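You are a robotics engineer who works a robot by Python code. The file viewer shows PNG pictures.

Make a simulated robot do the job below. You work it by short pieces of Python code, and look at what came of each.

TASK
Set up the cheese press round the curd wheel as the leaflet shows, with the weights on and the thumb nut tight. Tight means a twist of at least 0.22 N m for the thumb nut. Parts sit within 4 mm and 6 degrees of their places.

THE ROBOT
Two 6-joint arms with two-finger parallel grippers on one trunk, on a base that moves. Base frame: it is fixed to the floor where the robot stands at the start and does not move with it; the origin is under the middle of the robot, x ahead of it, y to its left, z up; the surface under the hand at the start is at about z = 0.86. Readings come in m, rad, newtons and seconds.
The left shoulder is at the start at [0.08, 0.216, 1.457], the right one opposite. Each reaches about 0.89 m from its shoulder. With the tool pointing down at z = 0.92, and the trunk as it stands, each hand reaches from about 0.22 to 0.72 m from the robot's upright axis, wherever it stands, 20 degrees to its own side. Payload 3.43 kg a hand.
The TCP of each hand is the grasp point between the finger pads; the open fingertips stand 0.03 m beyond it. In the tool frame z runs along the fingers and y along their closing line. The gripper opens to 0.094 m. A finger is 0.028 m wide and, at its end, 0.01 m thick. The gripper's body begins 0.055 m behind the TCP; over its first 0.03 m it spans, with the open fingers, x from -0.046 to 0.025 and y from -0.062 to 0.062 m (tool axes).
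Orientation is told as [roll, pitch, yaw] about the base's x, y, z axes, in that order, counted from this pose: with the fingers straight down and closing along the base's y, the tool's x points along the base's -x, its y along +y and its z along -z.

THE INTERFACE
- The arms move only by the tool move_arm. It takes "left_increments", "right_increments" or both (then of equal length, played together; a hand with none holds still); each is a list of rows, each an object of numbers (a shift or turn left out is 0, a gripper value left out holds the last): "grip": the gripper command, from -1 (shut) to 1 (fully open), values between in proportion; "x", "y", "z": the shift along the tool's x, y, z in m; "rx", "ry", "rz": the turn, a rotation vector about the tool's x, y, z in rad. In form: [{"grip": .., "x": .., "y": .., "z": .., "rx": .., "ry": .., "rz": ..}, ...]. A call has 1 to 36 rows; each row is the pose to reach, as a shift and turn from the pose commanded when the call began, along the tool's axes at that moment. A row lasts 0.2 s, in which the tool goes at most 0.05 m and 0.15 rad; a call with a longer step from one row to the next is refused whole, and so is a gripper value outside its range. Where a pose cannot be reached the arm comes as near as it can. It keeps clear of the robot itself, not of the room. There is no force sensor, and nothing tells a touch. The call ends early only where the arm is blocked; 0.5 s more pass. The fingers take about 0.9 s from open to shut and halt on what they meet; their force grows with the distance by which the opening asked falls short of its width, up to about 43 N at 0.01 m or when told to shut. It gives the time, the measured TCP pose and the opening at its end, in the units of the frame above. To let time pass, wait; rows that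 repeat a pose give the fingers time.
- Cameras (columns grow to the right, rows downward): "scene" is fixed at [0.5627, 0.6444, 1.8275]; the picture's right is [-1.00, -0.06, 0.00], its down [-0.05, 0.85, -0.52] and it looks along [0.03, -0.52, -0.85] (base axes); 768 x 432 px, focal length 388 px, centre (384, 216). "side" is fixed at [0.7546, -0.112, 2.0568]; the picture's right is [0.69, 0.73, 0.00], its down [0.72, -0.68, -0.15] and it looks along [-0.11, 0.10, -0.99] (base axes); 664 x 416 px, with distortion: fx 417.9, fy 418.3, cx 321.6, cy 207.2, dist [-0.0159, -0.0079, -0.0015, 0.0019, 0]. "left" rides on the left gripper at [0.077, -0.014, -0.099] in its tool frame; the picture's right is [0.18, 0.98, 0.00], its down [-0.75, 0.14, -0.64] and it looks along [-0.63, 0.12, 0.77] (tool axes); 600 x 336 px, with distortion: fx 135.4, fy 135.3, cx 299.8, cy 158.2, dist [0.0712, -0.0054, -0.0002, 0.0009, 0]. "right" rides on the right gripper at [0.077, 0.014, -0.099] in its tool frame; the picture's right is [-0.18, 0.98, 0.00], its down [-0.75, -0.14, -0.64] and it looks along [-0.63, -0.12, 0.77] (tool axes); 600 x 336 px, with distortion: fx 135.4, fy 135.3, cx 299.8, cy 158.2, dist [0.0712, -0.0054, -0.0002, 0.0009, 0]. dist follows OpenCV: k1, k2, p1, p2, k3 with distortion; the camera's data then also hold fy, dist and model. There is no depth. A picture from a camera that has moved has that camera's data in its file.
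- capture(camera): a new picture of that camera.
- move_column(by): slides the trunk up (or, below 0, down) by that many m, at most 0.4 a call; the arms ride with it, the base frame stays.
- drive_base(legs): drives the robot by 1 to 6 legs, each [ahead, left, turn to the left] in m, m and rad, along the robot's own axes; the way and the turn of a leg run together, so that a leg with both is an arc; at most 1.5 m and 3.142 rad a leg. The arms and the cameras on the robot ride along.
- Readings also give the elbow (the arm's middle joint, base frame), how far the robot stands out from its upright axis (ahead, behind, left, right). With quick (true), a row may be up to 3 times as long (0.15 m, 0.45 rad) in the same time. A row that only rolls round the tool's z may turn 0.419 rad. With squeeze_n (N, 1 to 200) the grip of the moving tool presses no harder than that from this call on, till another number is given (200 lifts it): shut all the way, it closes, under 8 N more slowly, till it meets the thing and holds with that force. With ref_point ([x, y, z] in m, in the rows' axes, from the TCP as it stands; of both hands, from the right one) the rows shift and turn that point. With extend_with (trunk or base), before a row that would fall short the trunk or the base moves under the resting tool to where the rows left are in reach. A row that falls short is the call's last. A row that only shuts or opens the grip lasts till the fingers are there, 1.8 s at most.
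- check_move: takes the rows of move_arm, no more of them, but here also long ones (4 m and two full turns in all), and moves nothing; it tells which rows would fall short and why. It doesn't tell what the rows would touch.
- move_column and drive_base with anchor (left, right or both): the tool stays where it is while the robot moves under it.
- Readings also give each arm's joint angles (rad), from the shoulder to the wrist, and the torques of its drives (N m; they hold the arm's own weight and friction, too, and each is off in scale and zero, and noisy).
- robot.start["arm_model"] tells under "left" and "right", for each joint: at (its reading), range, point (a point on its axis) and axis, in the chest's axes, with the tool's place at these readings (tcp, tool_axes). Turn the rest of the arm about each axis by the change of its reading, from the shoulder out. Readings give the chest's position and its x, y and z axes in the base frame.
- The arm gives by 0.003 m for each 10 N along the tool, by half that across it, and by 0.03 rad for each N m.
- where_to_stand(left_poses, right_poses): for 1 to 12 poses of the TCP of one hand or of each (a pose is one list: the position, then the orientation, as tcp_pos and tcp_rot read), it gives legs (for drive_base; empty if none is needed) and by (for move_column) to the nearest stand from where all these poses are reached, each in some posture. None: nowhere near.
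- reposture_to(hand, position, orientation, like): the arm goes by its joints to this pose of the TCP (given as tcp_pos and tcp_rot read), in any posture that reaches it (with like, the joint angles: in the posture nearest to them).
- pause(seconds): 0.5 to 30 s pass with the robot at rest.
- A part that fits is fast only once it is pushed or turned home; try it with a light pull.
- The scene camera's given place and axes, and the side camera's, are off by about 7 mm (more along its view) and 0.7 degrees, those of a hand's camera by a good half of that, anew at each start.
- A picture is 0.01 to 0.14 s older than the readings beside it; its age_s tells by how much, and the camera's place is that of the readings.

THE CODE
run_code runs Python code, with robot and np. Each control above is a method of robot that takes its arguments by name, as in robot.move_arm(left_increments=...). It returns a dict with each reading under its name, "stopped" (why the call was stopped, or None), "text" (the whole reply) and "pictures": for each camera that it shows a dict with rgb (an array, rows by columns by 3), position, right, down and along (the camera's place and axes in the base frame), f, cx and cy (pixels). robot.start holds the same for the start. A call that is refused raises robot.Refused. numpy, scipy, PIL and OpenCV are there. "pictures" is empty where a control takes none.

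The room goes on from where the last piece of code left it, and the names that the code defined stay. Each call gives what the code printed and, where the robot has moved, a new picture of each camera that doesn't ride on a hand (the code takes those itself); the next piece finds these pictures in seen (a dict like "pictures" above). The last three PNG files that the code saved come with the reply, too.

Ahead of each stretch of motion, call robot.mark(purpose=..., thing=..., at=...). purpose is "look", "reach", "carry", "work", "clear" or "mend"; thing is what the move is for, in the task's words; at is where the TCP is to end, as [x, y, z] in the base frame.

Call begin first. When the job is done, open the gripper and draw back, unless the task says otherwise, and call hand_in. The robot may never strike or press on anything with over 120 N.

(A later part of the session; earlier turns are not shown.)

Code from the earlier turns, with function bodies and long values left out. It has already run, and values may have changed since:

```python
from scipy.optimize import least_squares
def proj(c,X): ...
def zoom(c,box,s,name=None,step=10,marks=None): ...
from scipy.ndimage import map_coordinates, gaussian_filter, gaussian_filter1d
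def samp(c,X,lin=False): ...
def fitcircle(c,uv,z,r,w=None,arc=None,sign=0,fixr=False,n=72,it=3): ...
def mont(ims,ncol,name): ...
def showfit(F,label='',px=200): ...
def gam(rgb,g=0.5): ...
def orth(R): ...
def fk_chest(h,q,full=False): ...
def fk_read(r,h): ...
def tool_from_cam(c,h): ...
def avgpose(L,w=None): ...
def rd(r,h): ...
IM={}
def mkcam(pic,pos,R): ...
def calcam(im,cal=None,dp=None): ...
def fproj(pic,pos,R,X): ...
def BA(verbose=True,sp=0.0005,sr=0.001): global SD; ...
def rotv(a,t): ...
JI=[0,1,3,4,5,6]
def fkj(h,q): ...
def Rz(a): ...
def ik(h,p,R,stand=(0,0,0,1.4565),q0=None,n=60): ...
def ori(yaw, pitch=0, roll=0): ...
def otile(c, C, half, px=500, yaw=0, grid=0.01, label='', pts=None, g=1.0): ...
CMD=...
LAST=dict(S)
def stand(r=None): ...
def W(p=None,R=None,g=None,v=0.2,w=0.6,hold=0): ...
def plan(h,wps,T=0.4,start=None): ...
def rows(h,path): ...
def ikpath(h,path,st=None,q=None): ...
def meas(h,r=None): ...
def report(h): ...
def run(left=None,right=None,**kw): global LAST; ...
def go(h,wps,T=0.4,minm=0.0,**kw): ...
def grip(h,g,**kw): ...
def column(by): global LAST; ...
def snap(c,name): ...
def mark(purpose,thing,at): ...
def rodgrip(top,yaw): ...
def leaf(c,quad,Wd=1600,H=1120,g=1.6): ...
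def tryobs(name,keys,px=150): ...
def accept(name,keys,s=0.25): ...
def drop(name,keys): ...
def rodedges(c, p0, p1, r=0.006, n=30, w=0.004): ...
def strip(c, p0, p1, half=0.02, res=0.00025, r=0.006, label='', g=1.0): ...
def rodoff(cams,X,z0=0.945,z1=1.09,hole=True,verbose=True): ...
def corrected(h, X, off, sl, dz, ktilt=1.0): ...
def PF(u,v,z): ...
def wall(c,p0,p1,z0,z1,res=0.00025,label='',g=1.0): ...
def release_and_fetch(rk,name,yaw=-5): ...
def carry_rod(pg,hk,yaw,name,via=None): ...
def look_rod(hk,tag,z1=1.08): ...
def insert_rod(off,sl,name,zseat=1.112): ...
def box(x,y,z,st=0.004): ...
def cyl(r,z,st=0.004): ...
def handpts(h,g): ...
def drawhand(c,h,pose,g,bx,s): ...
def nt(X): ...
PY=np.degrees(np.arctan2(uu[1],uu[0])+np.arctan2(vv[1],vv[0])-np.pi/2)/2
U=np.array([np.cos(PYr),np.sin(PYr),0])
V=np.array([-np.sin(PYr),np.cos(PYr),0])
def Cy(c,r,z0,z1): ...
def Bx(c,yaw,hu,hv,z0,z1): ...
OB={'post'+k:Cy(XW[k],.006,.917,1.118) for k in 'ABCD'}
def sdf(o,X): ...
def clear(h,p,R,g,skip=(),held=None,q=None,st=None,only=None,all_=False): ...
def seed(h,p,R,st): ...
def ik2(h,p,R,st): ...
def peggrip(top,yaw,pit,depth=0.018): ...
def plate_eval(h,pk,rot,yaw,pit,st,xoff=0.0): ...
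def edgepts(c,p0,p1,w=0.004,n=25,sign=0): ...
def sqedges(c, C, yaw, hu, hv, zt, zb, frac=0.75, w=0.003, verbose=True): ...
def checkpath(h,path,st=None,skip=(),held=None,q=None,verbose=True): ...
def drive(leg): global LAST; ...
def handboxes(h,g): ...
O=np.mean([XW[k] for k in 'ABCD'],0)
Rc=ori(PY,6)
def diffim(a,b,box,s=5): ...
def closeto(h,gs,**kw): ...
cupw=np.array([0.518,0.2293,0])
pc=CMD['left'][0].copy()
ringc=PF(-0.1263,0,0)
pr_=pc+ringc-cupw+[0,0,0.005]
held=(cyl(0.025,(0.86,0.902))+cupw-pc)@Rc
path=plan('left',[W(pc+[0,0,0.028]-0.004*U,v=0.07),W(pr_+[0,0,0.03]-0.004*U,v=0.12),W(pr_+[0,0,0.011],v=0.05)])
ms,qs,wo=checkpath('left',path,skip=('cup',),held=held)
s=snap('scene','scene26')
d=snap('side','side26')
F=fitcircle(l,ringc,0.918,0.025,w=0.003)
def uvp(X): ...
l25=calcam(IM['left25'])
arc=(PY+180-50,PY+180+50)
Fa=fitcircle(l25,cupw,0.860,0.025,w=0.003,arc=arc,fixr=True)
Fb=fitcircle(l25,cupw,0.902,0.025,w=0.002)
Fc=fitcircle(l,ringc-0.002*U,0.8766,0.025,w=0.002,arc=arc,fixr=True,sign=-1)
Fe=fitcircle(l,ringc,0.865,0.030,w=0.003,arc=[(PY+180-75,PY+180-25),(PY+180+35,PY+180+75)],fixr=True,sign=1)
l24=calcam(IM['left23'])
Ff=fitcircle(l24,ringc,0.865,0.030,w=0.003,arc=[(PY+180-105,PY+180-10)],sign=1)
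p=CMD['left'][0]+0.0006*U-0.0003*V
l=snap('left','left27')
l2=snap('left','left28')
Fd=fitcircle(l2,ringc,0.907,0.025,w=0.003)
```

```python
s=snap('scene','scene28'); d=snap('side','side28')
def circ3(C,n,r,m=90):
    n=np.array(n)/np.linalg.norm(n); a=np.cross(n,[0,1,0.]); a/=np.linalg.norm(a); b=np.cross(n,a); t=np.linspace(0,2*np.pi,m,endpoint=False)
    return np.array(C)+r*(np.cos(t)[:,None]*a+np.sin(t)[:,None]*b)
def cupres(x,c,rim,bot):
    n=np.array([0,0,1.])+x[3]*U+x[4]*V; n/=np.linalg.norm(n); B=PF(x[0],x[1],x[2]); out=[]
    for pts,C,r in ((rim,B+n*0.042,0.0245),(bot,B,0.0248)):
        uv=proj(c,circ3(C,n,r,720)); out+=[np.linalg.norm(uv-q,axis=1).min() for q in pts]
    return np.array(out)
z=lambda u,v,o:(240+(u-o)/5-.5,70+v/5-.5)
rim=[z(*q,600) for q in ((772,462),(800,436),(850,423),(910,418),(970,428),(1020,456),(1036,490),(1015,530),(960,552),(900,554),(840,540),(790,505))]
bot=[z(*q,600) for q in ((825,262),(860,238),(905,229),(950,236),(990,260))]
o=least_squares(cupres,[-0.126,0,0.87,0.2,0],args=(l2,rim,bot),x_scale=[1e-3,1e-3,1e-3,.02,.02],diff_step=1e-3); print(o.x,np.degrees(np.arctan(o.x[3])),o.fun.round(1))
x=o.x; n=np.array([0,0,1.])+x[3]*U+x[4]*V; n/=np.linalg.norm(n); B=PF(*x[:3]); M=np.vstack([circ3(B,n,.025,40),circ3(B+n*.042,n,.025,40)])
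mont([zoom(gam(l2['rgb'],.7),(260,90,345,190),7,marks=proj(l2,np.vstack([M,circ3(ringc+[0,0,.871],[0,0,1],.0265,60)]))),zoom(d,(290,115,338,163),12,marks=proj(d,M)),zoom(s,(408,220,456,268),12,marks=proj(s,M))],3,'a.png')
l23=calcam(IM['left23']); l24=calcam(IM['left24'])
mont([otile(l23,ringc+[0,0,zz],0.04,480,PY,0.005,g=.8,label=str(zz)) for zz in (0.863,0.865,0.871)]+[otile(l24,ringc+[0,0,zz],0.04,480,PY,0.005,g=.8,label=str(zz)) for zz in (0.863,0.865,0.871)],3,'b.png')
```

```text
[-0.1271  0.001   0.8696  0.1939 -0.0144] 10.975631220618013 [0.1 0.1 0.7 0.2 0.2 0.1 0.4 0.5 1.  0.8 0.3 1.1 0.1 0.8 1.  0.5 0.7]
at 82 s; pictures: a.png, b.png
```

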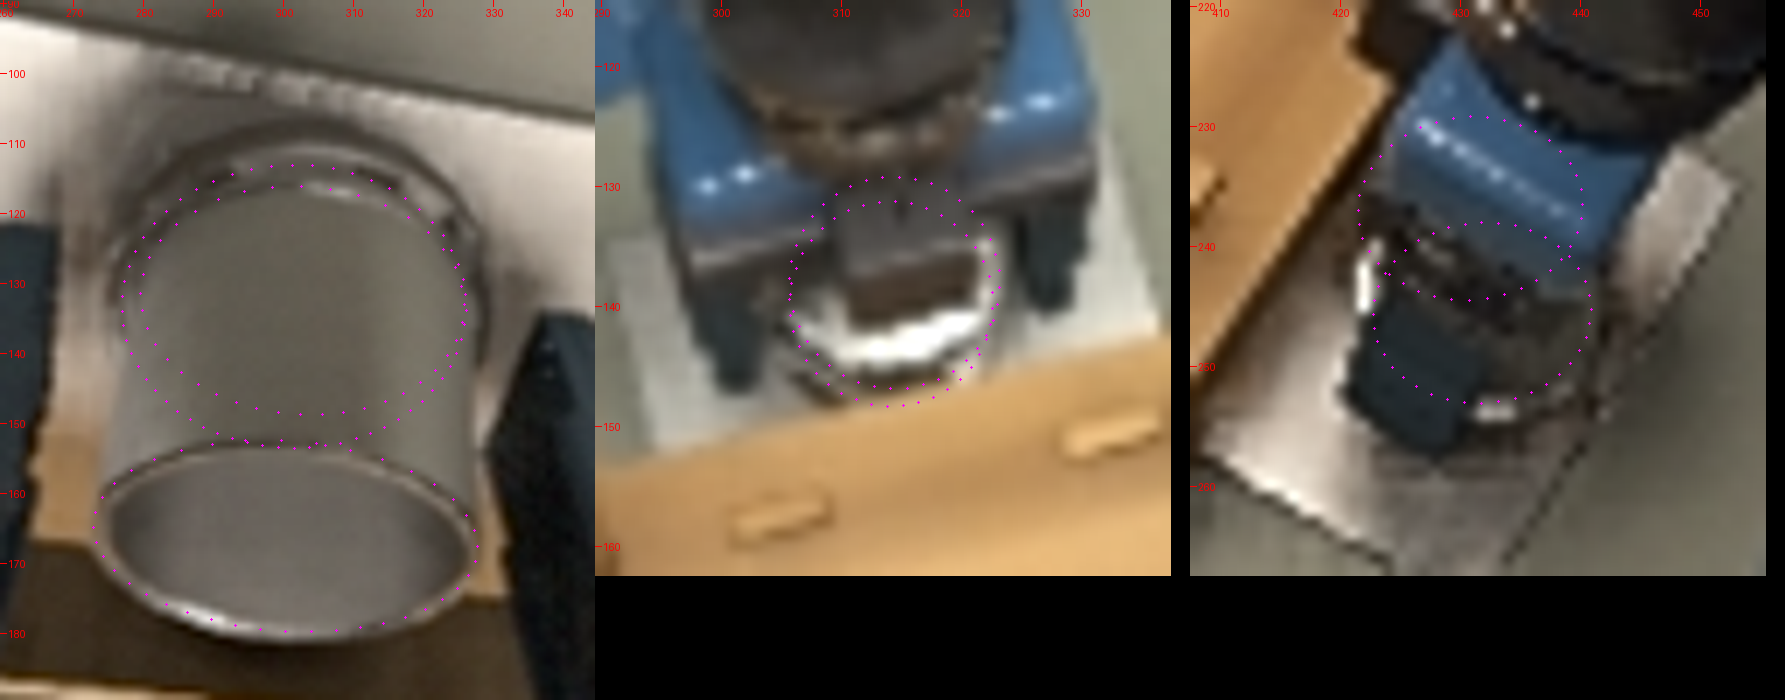

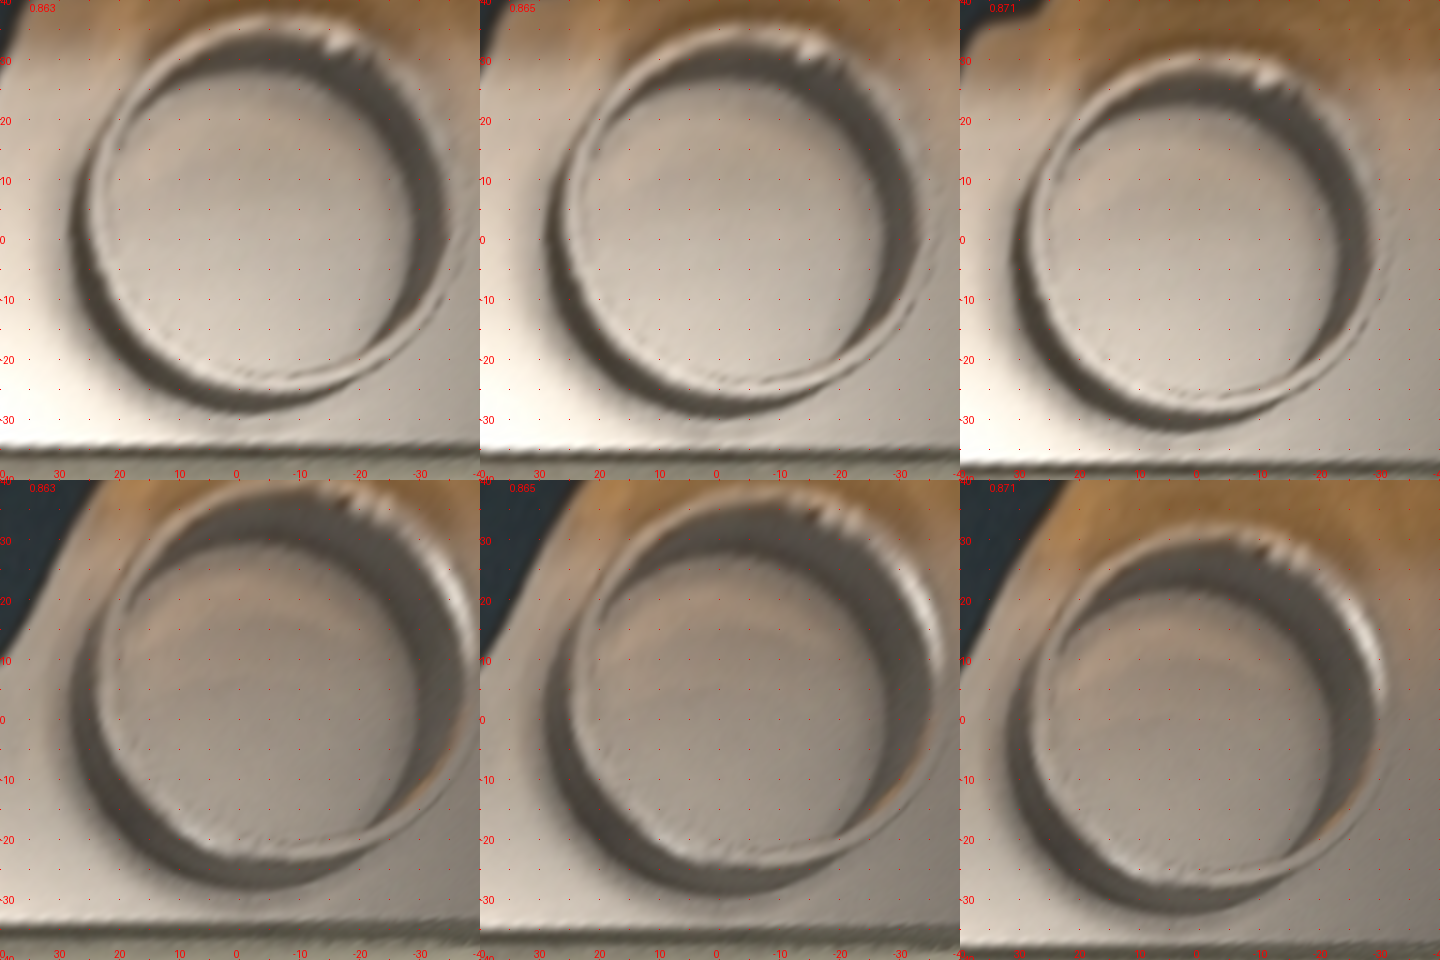

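```python
mark('mend','cup',CMD['left'][0])
closeto('left',[0.056,0.051,0.047])
l=snap('left','left29')
def cupfit(c,x0,show='a.png'):
    # refine the cup's pose on image edges: whole rim and the near arc of the bottom
    x=np.array(x0,float)
    for w in (0.003,0.002,0.0012):
        n=np.array([0,0,1.])+x[3]*U+x[4]*V; n/=np.linalg.norm(n); B=PF(*x[:3]); a=np.cross(V,n); a/=np.linalg.norm(a); b=np.cross(n,a); obs=[]
        for top,ths in ((1,np.radians(np.arange(0,360,6))),(0,np.radians(np.arange(130,231,5)))):
            for t in ths:
                e=np.cos(t)*a+np.sin(t)*b; s_=np.linspace(-w,w,31); Q=B+n*0.042*top+e*(0.025+s_)[:,None]; I=samp(c,Q)
                g=np.linalg.norm(gaussian_filter1d(I,1.5,axis=0,order=1),axis=1); obs.append((top,t,proj(c,Q[g.argmax()])))
        def f(x):
            n=np.array([0,0,1.])+x[3]*U+x[4]*V; n/=np.linalg.norm(n); B=PF(*x[:3]); a=np.cross(V,n); a/=np.linalg.norm(a); b=np.cross(n,a); out=[]
            T=np.array([o[1] for o in obs]); H=np.array([o[0] for o in obs])[:,None]; Z=np.array([o[2] for o in obs])
            pt=lambda T:proj(c,B+n*0.042*H+(0.025-0.0008*H)*(np.cos(T)[:,None]*a+np.sin(T)[:,None]*b))
            q=pt(T); tg=pt(T+.01)-q; tg/=np.linalg.norm(tg,axis=1,keepdims=True)
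            return np.r_[(Z-q)[:,0]*tg[:,1]-(Z-q)[:,1]*tg[:,0],(x[2]-x0[2])/0.0004]
        x=least_squares(f,x,loss='cauchy',f_scale=0.5,x_scale=[1e-3,1e-3,1e-3,.02,.02]).x
    n=np.array([0,0,1.])+x[3]*U+x[4]*V; n/=np.linalg.norm(n); B=PF(*x[:3])
    print('cup bottom u,v,z',x[:3]*1e3,'tilt deg',np.degrees(np.arctan(x[3:])))
    zoom(gam(c['rgb'],.7),(260,85,345,190),7,show,marks=proj(c,np.vstack([circ3(B,n,.025,40),circ3(B+n*.042,n,.0243,40)])))
    return x
x=cupfit(l,[-0.1271,0.001,0.8700,0.21,0])
```

```text
left t=83.5 tcp [0.469  0.1339 0.9067] err mm [2.2 1.4 0.3] mrad [ 0.2  1.  -0.9] w 0.0525 tq [-1.08, 6.68, 0.89, 9.18, 0.03, 0.34, 0.12] chest z 1.4532
cup bottom u,v,z [-129.4253    1.4653  873.3112] tilt deg [10.7518 -1.6309]
at 84 s; pictures: scene, side, a.png
```

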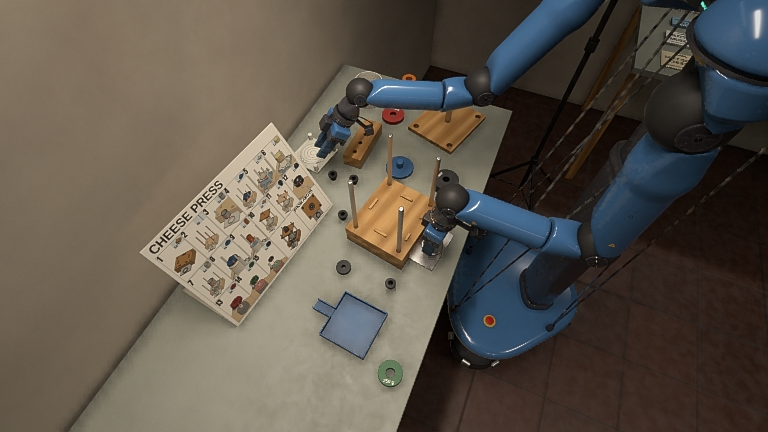

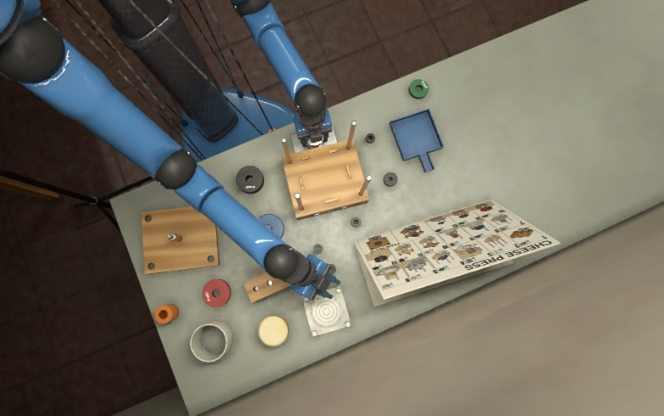

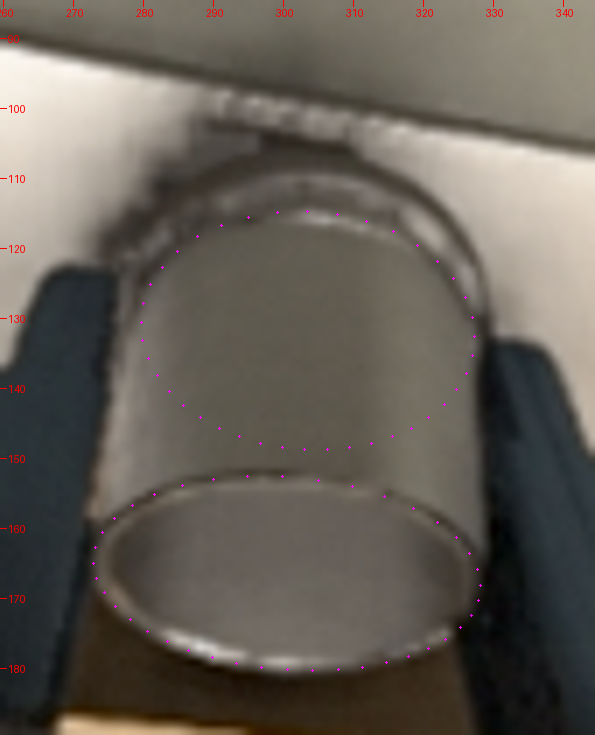

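```python
p,R,g=CMD['left']; B=PF(-0.128,0.0003,0.8715)
Rt=rotv(V,-np.radians(11.3)); Bn=PF(-0.1258,0,0.879)
go('left',[W(p+[0,0,0.005],v=0.02),W(Bn+Rt@(p-B),Rt@R,v=0.03,w=0.3)])
l=snap('left','left30'); s=snap('scene','scene30'); d=snap('side','side30')
x=cupfit(l,[-0.1258,0.0,0.879,0.0,0])
Fe=fitcircle(l,ringc,0.8655,0.0295,w=0.003,arc=[(PY+180-75,PY+180-25),(PY+180+35,PY+180+75)],fixr=True,sign=1); print('ring',uvp(Fe['C']))
mont([otile(l,ringc+[0,0,zz],0.04,480,PY,0.005,g=.8,label=str(zz)) for zz in (0.8655,0.8725,0.879)],3,'b.png')
```

```text
left t=85.4 tcp [0.4653 0.1356 0.9125] err mm [ 2.6  1.1 -0.4] mrad [ 5.4  5.9 -0.8] w 0.0525 tq [-0.56, 5.45, 1.16, 9.39, 0.02, 0.76, 0.08] chest z 1.4532
cup bottom u,v,z [-126.2348    0.4329  879.1372] tilt deg [-2.0902 -1.2163]
ring [-127.     0.6]
at 85 s; pictures: scene, side, a.png, b.png
```

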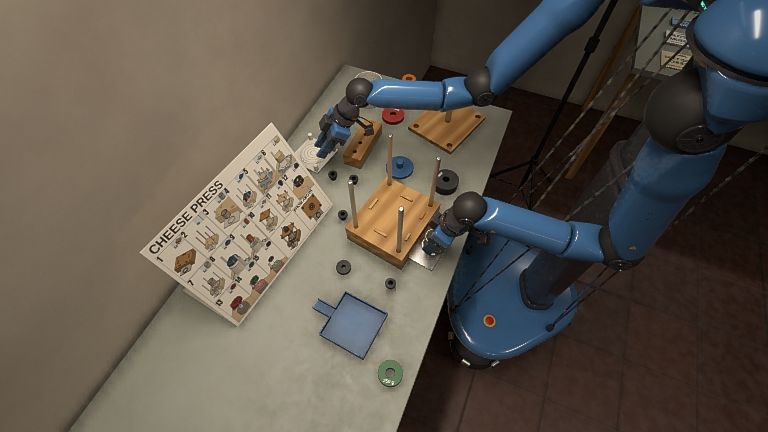

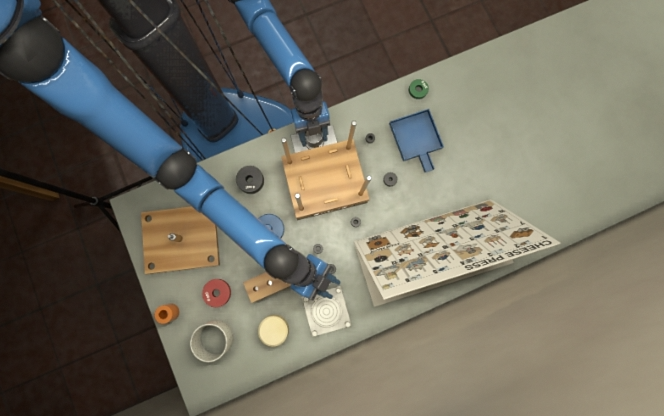

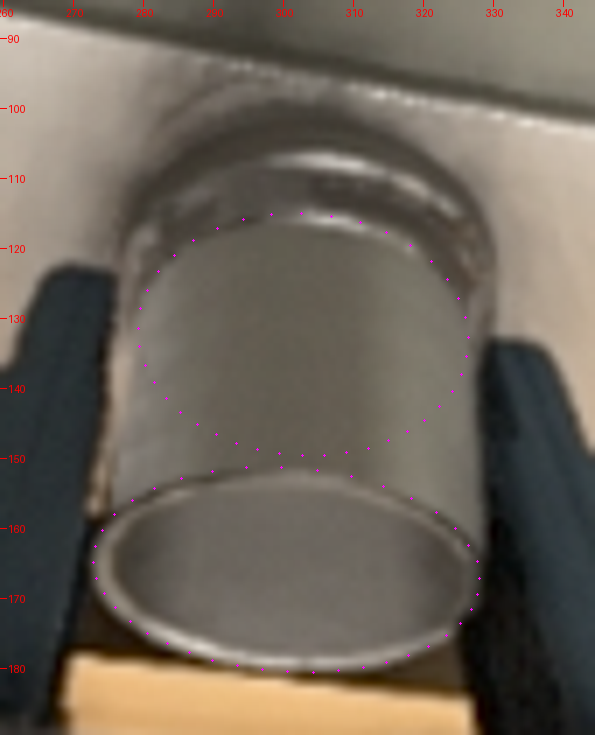

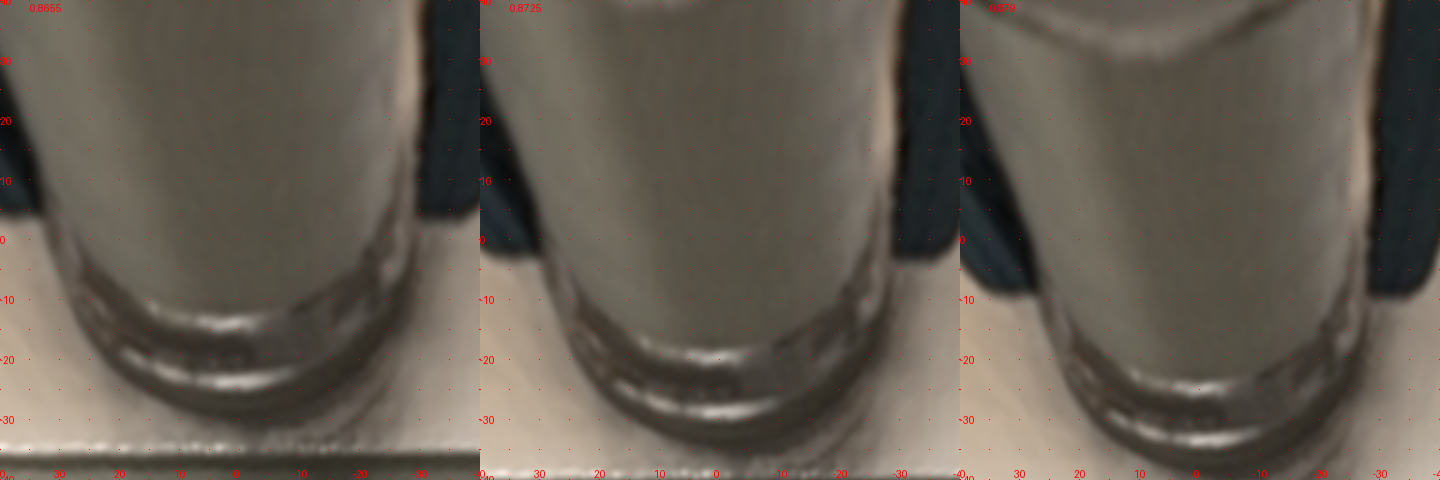

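```python
n=np.array([0,0,1.])+x[3]*U+x[4]*V; n/=np.linalg.norm(n); B=PF(*x[:3]); M=np.vstack([circ3(B,n,.025,24),circ3(B+n*.042,n,.025,24)])
mont([zoom(gam(d['rgb'],.8),(298,122,332,156),18,step=5,marks=proj(d,M)),zoom(gam(s['rgb'],.7),(414,226,448,260),18,step=5,marks=proj(s,M)),zoom(gam(d['rgb'],.8),(298,122,332,156),18,step=5),zoom(gam(s['rgb'],.7),(414,226,448,260),18,step=5)],2,'a.png')
# ring: joint fit of lip height and radii over the close views
for nme,arc in (('left23',(PY-170,PY+10)),('left24',(PY-170,PY+10)),('left21',(PY-170,PY-10)),('left0',(PY-60,PY+60))):
    c=calcam(IM[nme])
    for zz in (0.864,0.866):
        F=fitcircle(c,ringc,zz,0.0265,w=0.002,arc=(PY-100,PY+10) if nme!='left0' else arc,sign=-1,fixr=True); print(nme,zz,'floor edge',uvp(F['C']))
    for zz in (0.871,0.873):
        F=fitcircle(c,ringc,zz,0.0275,w=0.002,arc=(PY-100,PY+10) if nme!='left0' else arc,sign=1,fixr=True); print(nme,zz,'lip edge',uvp(F['C']))
c=calcam(IM['left21']); mont([otile(c,ringc+[0,0,zz],0.04,560,PY,0.005,g=.8,label=str(zz)) for zz in (0.865,0.872)],2,'b.png')
```

```text
left23 0.864 floor edge [-125.5   -1.3]
left23 0.866 floor edge [-126.9    0.1]
left23 0.871 lip edge [-125.2   -0.4]
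left23 0.873 lip edge [-126.8    0.9]
left24 0.864 floor edge [-124.7   -1.9]
left24 0.866 floor edge [-126.5   -0. ]
left24 0.871 lip edge [-124.    -1.3]
left24 0.873 lip edge [-126.2    0.6]
left21 0.864 floor edge [-124.1   -2.8]
left21 0.866 floor edge [-126.7    0.3]
left21 0.871 lip edge [-122.5   -2.5]
left21 0.873 lip edge [-125.3    0.7]
left0 0.864 floor edge [-126.2   -0.4]
left0 0.866 floor edge [-126.8   -0.2]
left0 0.871 lip edge [-126.7   -0.2]
left0 0.873 lip edge [-127.4    0. ]
at 85 s; pictures: a.png, b.png
```

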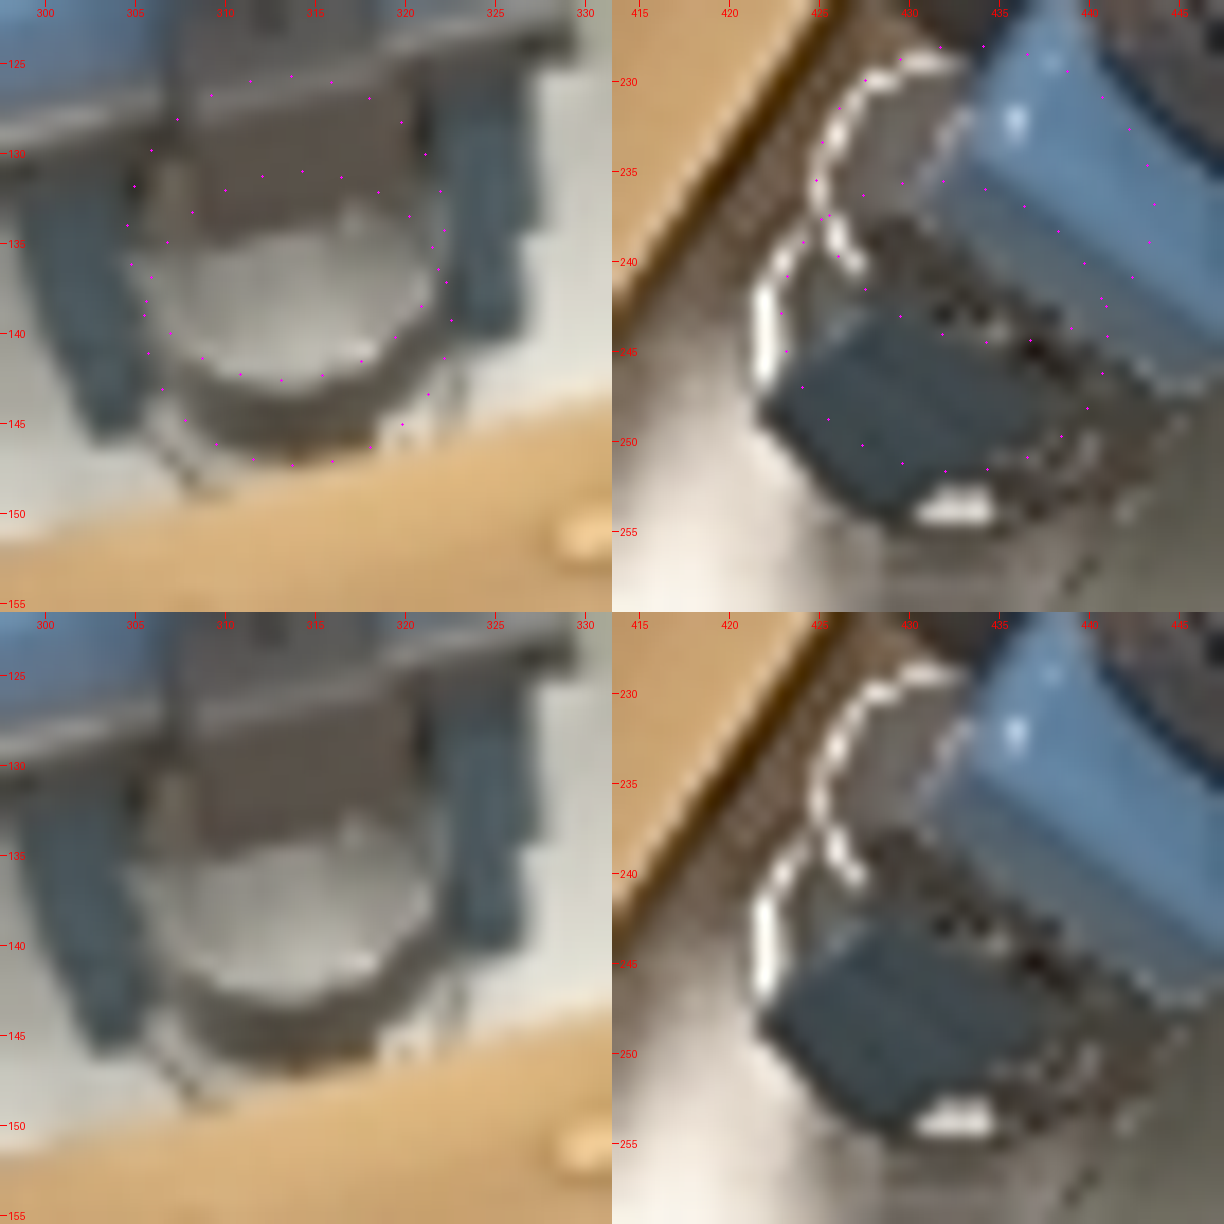

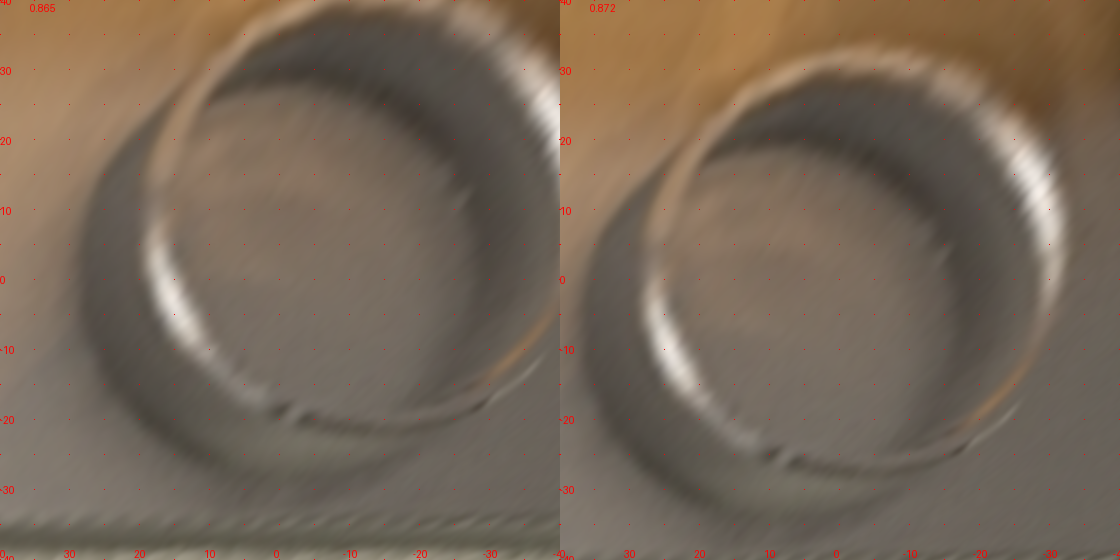

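```python
p,R,g=CMD['left']; B=PF(*x[:3]); Rt=rotv(V,np.radians(1.4))@rotv(U,-np.radians(0.5))
Bn=B-0.0004*U+0.0001*V
go('left',[W(Bn+Rt@(p-B)-[0,0,0.003],Rt@R,v=0.012),W(Bn+Rt@(p-B)-[0,0,0.0085],v=0.015)])
l=snap('left','left31')
x2=cupfit(l,[-0.1266,0.0,0.8705,0.0,0])
```

```text
left t=86.4 tcp [0.4653 0.1358 0.9084] err mm [2.1 1.2 3.8] mrad [ 4.  -3.   0.3] w 0.0525 tq [-1.48, 1.81, 0.63, 5.58, 0.18, -0.02, 0.15] chest z 1.4534
cup bottom u,v,z [-132.4824   -1.9934  876.1674] tilt deg [-1.6146  0.7624]
at 86 s; pictures: scene, side, a.png
```

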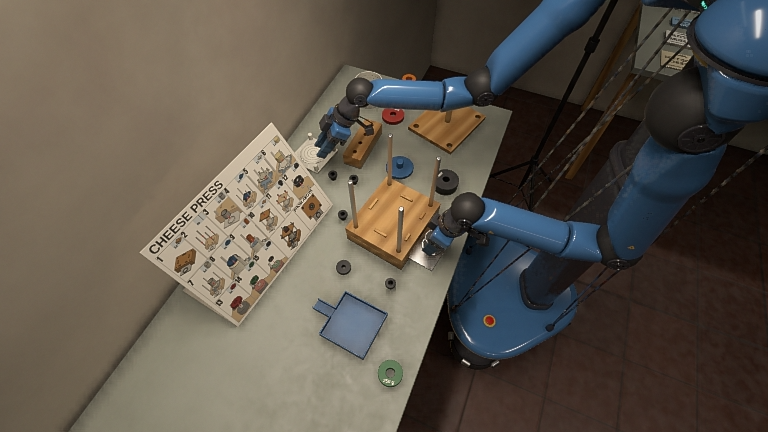

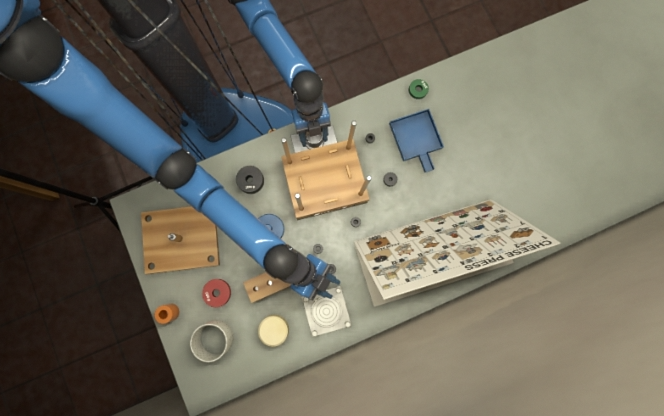

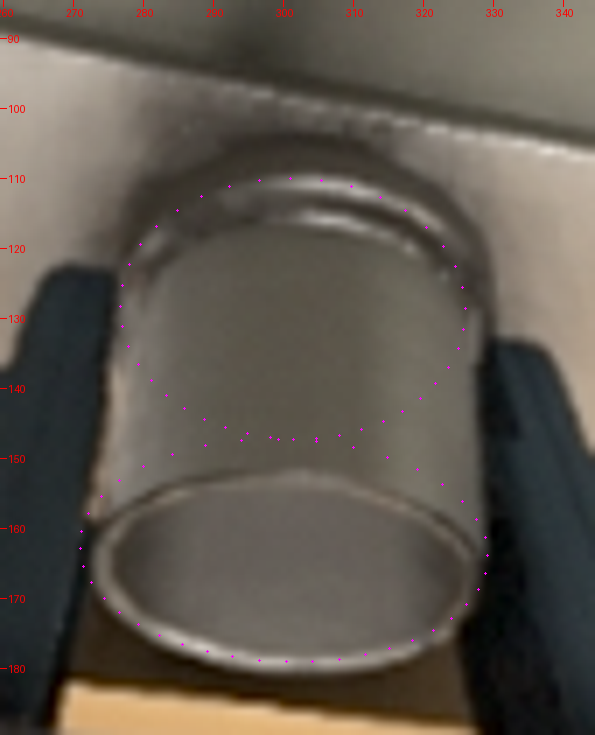

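```python
def wrench(h,tq,tq0,r=None):
    r=r or LAST; p,R,J,_=fkj(h,r[h+'_joint angles']); C=Rz(stand(r)[2])
    w=np.linalg.solve(J.T,-(np.array(tq)-np.array(tq0))[JI]); return C@w[:3],C@w[3:]
F,M=wrench('left',LAST['left_joint torques'],[-0.56,5.45,1.16,9.39,0.02,0.76,0.08]); print('F uvz',F@U,F@V,F[2],'M uvz',M@U,M@V,M[2])
p30,R30=IM['left30']['tool']; p31,R31=IM['left31']['tool']
Bt=R30.T@(PF(*x[:3])-p30); B31=p31+R31@Bt; print('cup bottom in tool',Bt,'now',uvp(B31),B31[2],'tcp',uvp(p31))
x2=cupfit(l,[*(uvp(B31)/1e3),B31[2],-0.02,-0.01])
Fe=fitcircle(l,ringc,0.866,0.0292,w=0.002,arc=[(PY+180-75,PY+180-25),(PY+180+35,PY+180+75)],fixr=True,sign=1); print('ring',uvp(Fe['C']))
mont([otile(l,PF(-.1267,0,zz),0.04,600,PY,0.005,g=.7,label=str(zz),pts=np.vstack([circ3(PF(-.1267,0,zz),[0,0,1],r_,120) for r_ in rr])) for zz,rr in ((0.866,(.0293,)),(0.8735,(.0265,.0293)))],2,'b.png')
print([fitcircle(l,ringc,0.866,0.0292,w=0.002,arc=[(PY+180-75,PY+180+75)],fixr=True,sign=1)['C']])
```

```text
F uvz 0.33105230513418904 3.831175530357309 9.519789042177282 M uvz -0.36462917454515076 -0.09849082444122727 -0.17624535650795856
cup bottom in tool [0.0033 0.0011 0.0336] now [-126.6    0.6] 0.8747798339603463 tcp [-132.7   -0.4]
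cup bottom u,v,z [-126.8007    0.7304  874.8308] tilt deg [-0.4747 -1.3603]
ring [-127.6    0.4]
[array([0.4686, 0.1326, 0.866 ])]
at 86 s; pictures: a.png, b.png
```

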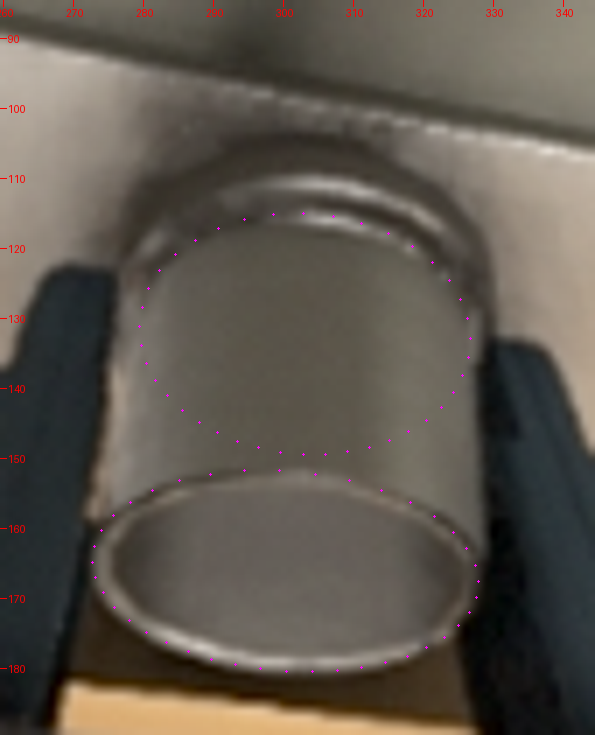

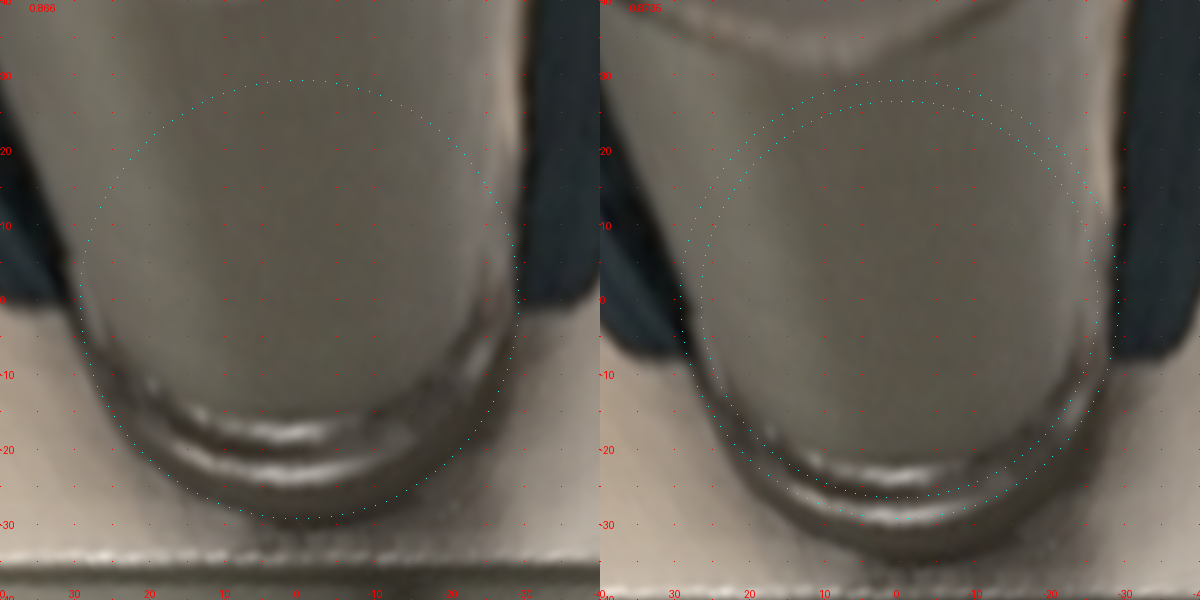

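```python
go('left',[W(CMD['left'][0]+[0,0,0.0038]-0.0004*U,v=0.02)])
closeto('left',[0.052,0.056,0.056,0.068])
l=snap('left','left32')
x2=cupfit(l,[-0.1267,0.0,0.866,0.0,0.0])
```

```text
left t=87.2 tcp [0.4653 0.137  0.9083] err mm [ 2.3  2.2 -0.1] mrad [ 2.3  4.8 -0.6] w 0.0525 tq [-0.8, 5.0, 0.49, 9.94, 0.1, 0.39, -0.08] chest z 1.4531
left t=88.4 tcp [0.4652 0.1372 0.9084] err mm [ 2.3  2.4 -0. ] mrad [ 0.6  5.4 -0.5] w 0.0683 tq [-0.98, 5.25, 1.45, 9.4, 0.09, 0.47, 0.03] chest z 1.4532
cup bottom u,v,z [-125.8817    1.6927  867.9874] tilt deg [-1.8306 -1.3975]
at 88 s; pictures: scene, side, a.png
```

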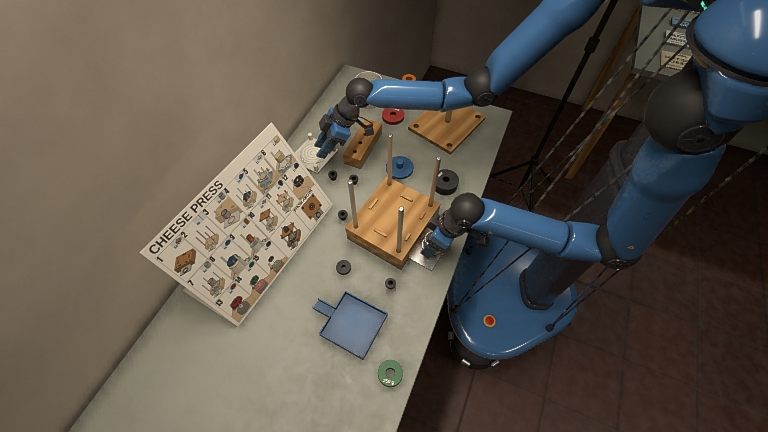

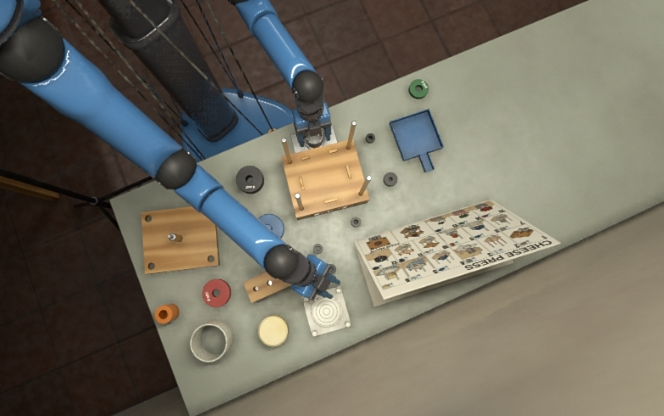

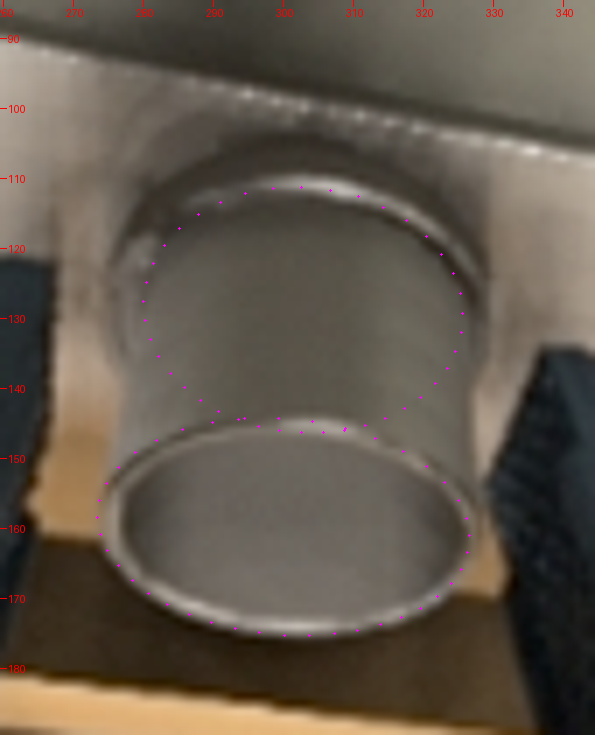

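```python
CMD['left'][0]=CMD['left'][0]+[0.002,0.0015,-0.0002]
ZT=0.861; OB['cup']=Cy(PF(-.1267,0,0),.025,ZT,.909)
TC=np.array([0.6663,0.3641,0]); TY=-24.75; SG=0.088; TP=2
Rt=Rz(np.radians(TY)); Rtr=ori(TY,TP); pt=TC+Rt[:,0]*SG+[0,0,ZT+0.0025]-0.03*Rtr[:,2]
OB['spout']=Bx(TC+Rt[:,0]*0.087,TY,.026,.0145,ZT,.872)
print(pt,ik2('left',pt,Rtr,stand()))
y1=PY+180
print([round(ik2('left',PF(-SG-du,0,.964),ori(y1,TP),stand())[1],2) for du in (0,0.05,0.1,0.15)])
p0=CMD['left'][0].copy()
path=plan('left',[W(p0+[0,0,0.05]-0.008*U,v=0.1),W([0.47,0.24,0.975],ori(-25,10),0.05,v=0.18),W([0.6,0.32,0.97],ori(TY,5),0.044,v=0.2),W(pt+[0,0,0.05],Rtr,v=0.18),W(pt+[0,0,0.03],v=0.06)])
path=[(p,R,0.068 if i<3 else 0.044) for i,(p,R,g) in enumerate(path)]
checkpath('left',path);
```

```text
[0.7453 0.3277 0.8935] (array([ 0.2001,  0.7701,  0.    ,  0.5292,  0.0216, -1.2716, -0.6398]), np.float64(0.22923373991230928))
[np.float64(0.04), np.float64(0.03), np.float64(0.05), np.float64(0.09)]
left 18 rows; ik margin 0.16 at 8; cup 9@1 table 20@0 tray 22@17 spout 22@17 base 24@0 postD 52@8 postC 54@0
at 88 s; pictures: none, as the robot has not moved
```

```python
TP=1; Rtr=ori(TY,TP); pt=TC+Rt[:,0]*SG+[0,0,ZT+0.0025]-0.03*Rtr[:,2]
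path=plan('left',[W(p0+[0,0,0.05]-0.008*U,v=0.1),W([0.47,0.24,0.975],ori(-25,10),0.05,v=0.18),W([0.6,0.32,0.97],ori(TY,5),0.044,v=0.2),W(pt+[0,0,0.05],Rtr,v=0.18),W(pt+[0,0,0.028],v=0.06)])
path=[(p,R,0.068 if i<5 else 0.044) for i,(p,R,g) in enumerate(path)]
ms,_,_=checkpath('left',path); assert ms.min()>0.05
mark('reach','drip tray',pt)
run(left=path)
l=snap('left','left33'); s=snap('scene','scene33'); d=snap('side','side33')
M=np.vstack([circ3(PF(-.1267,0,.908),[0,0,1],.0245,24)])
mont([zoom(gam(d['rgb'],.8),(298,122,332,156),16,step=5,marks=proj(d,M)),zoom(gam(s['rgb'],.7),(414,226,448,260),16,step=5,marks=proj(s,M))],2,'a.png')
def traypts(C,yaw,z,st=0.004):
    L=[((-.061,-.061),(-.061,.061)),((-.061,.061),(.061,.061)),((-.061,-.061),(.061,-.061)),((.061,.0145),(.061,.061)),((.061,-.0145),(.061,-.061)),((.061,.0145),(.112,.0145)),((.061,-.0145),(.112,-.0145))]
    Q=np.vstack([np.linspace(a,b,int(np.hypot(a[0]-b[0],a[1]-b[1])/st)+1) for a,b in L])
    return np.c_[Q@Rz(np.radians(yaw))[:2,:2].T+C[:2],np.full(len(Q),z)]
mont([otile(l,TC+Rt[:,0]*0.07+[0,0,zz],0.06,600,TY,0.01,g=.7,label=str(zz),pts=traypts(TC,TY,zz)) for zz in (0.861,0.872,0.875)],3,'b.png')
zoom(l,(150,0,450,200),4,'c.png')
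```

```text
left 18 rows; ik margin 0.16 at 8; cup 9@1 table 20@0 spout 21@17 tray 21@17 base 24@0 postD 53@8 postC 54@0
left t=92.6 tcp [0.7459 0.3259 0.9214] err mm [ 0.1 -1.6 -0.1] mrad [ 5.1  5.3 -1.8] w 0.0444 tq [-1.16, 21.47, 0.88, 8.73, 0.01, 0.06, 0.07] chest z 1.4532
at 93 s; pictures: scene, side, a.png, b.png, c.png
```

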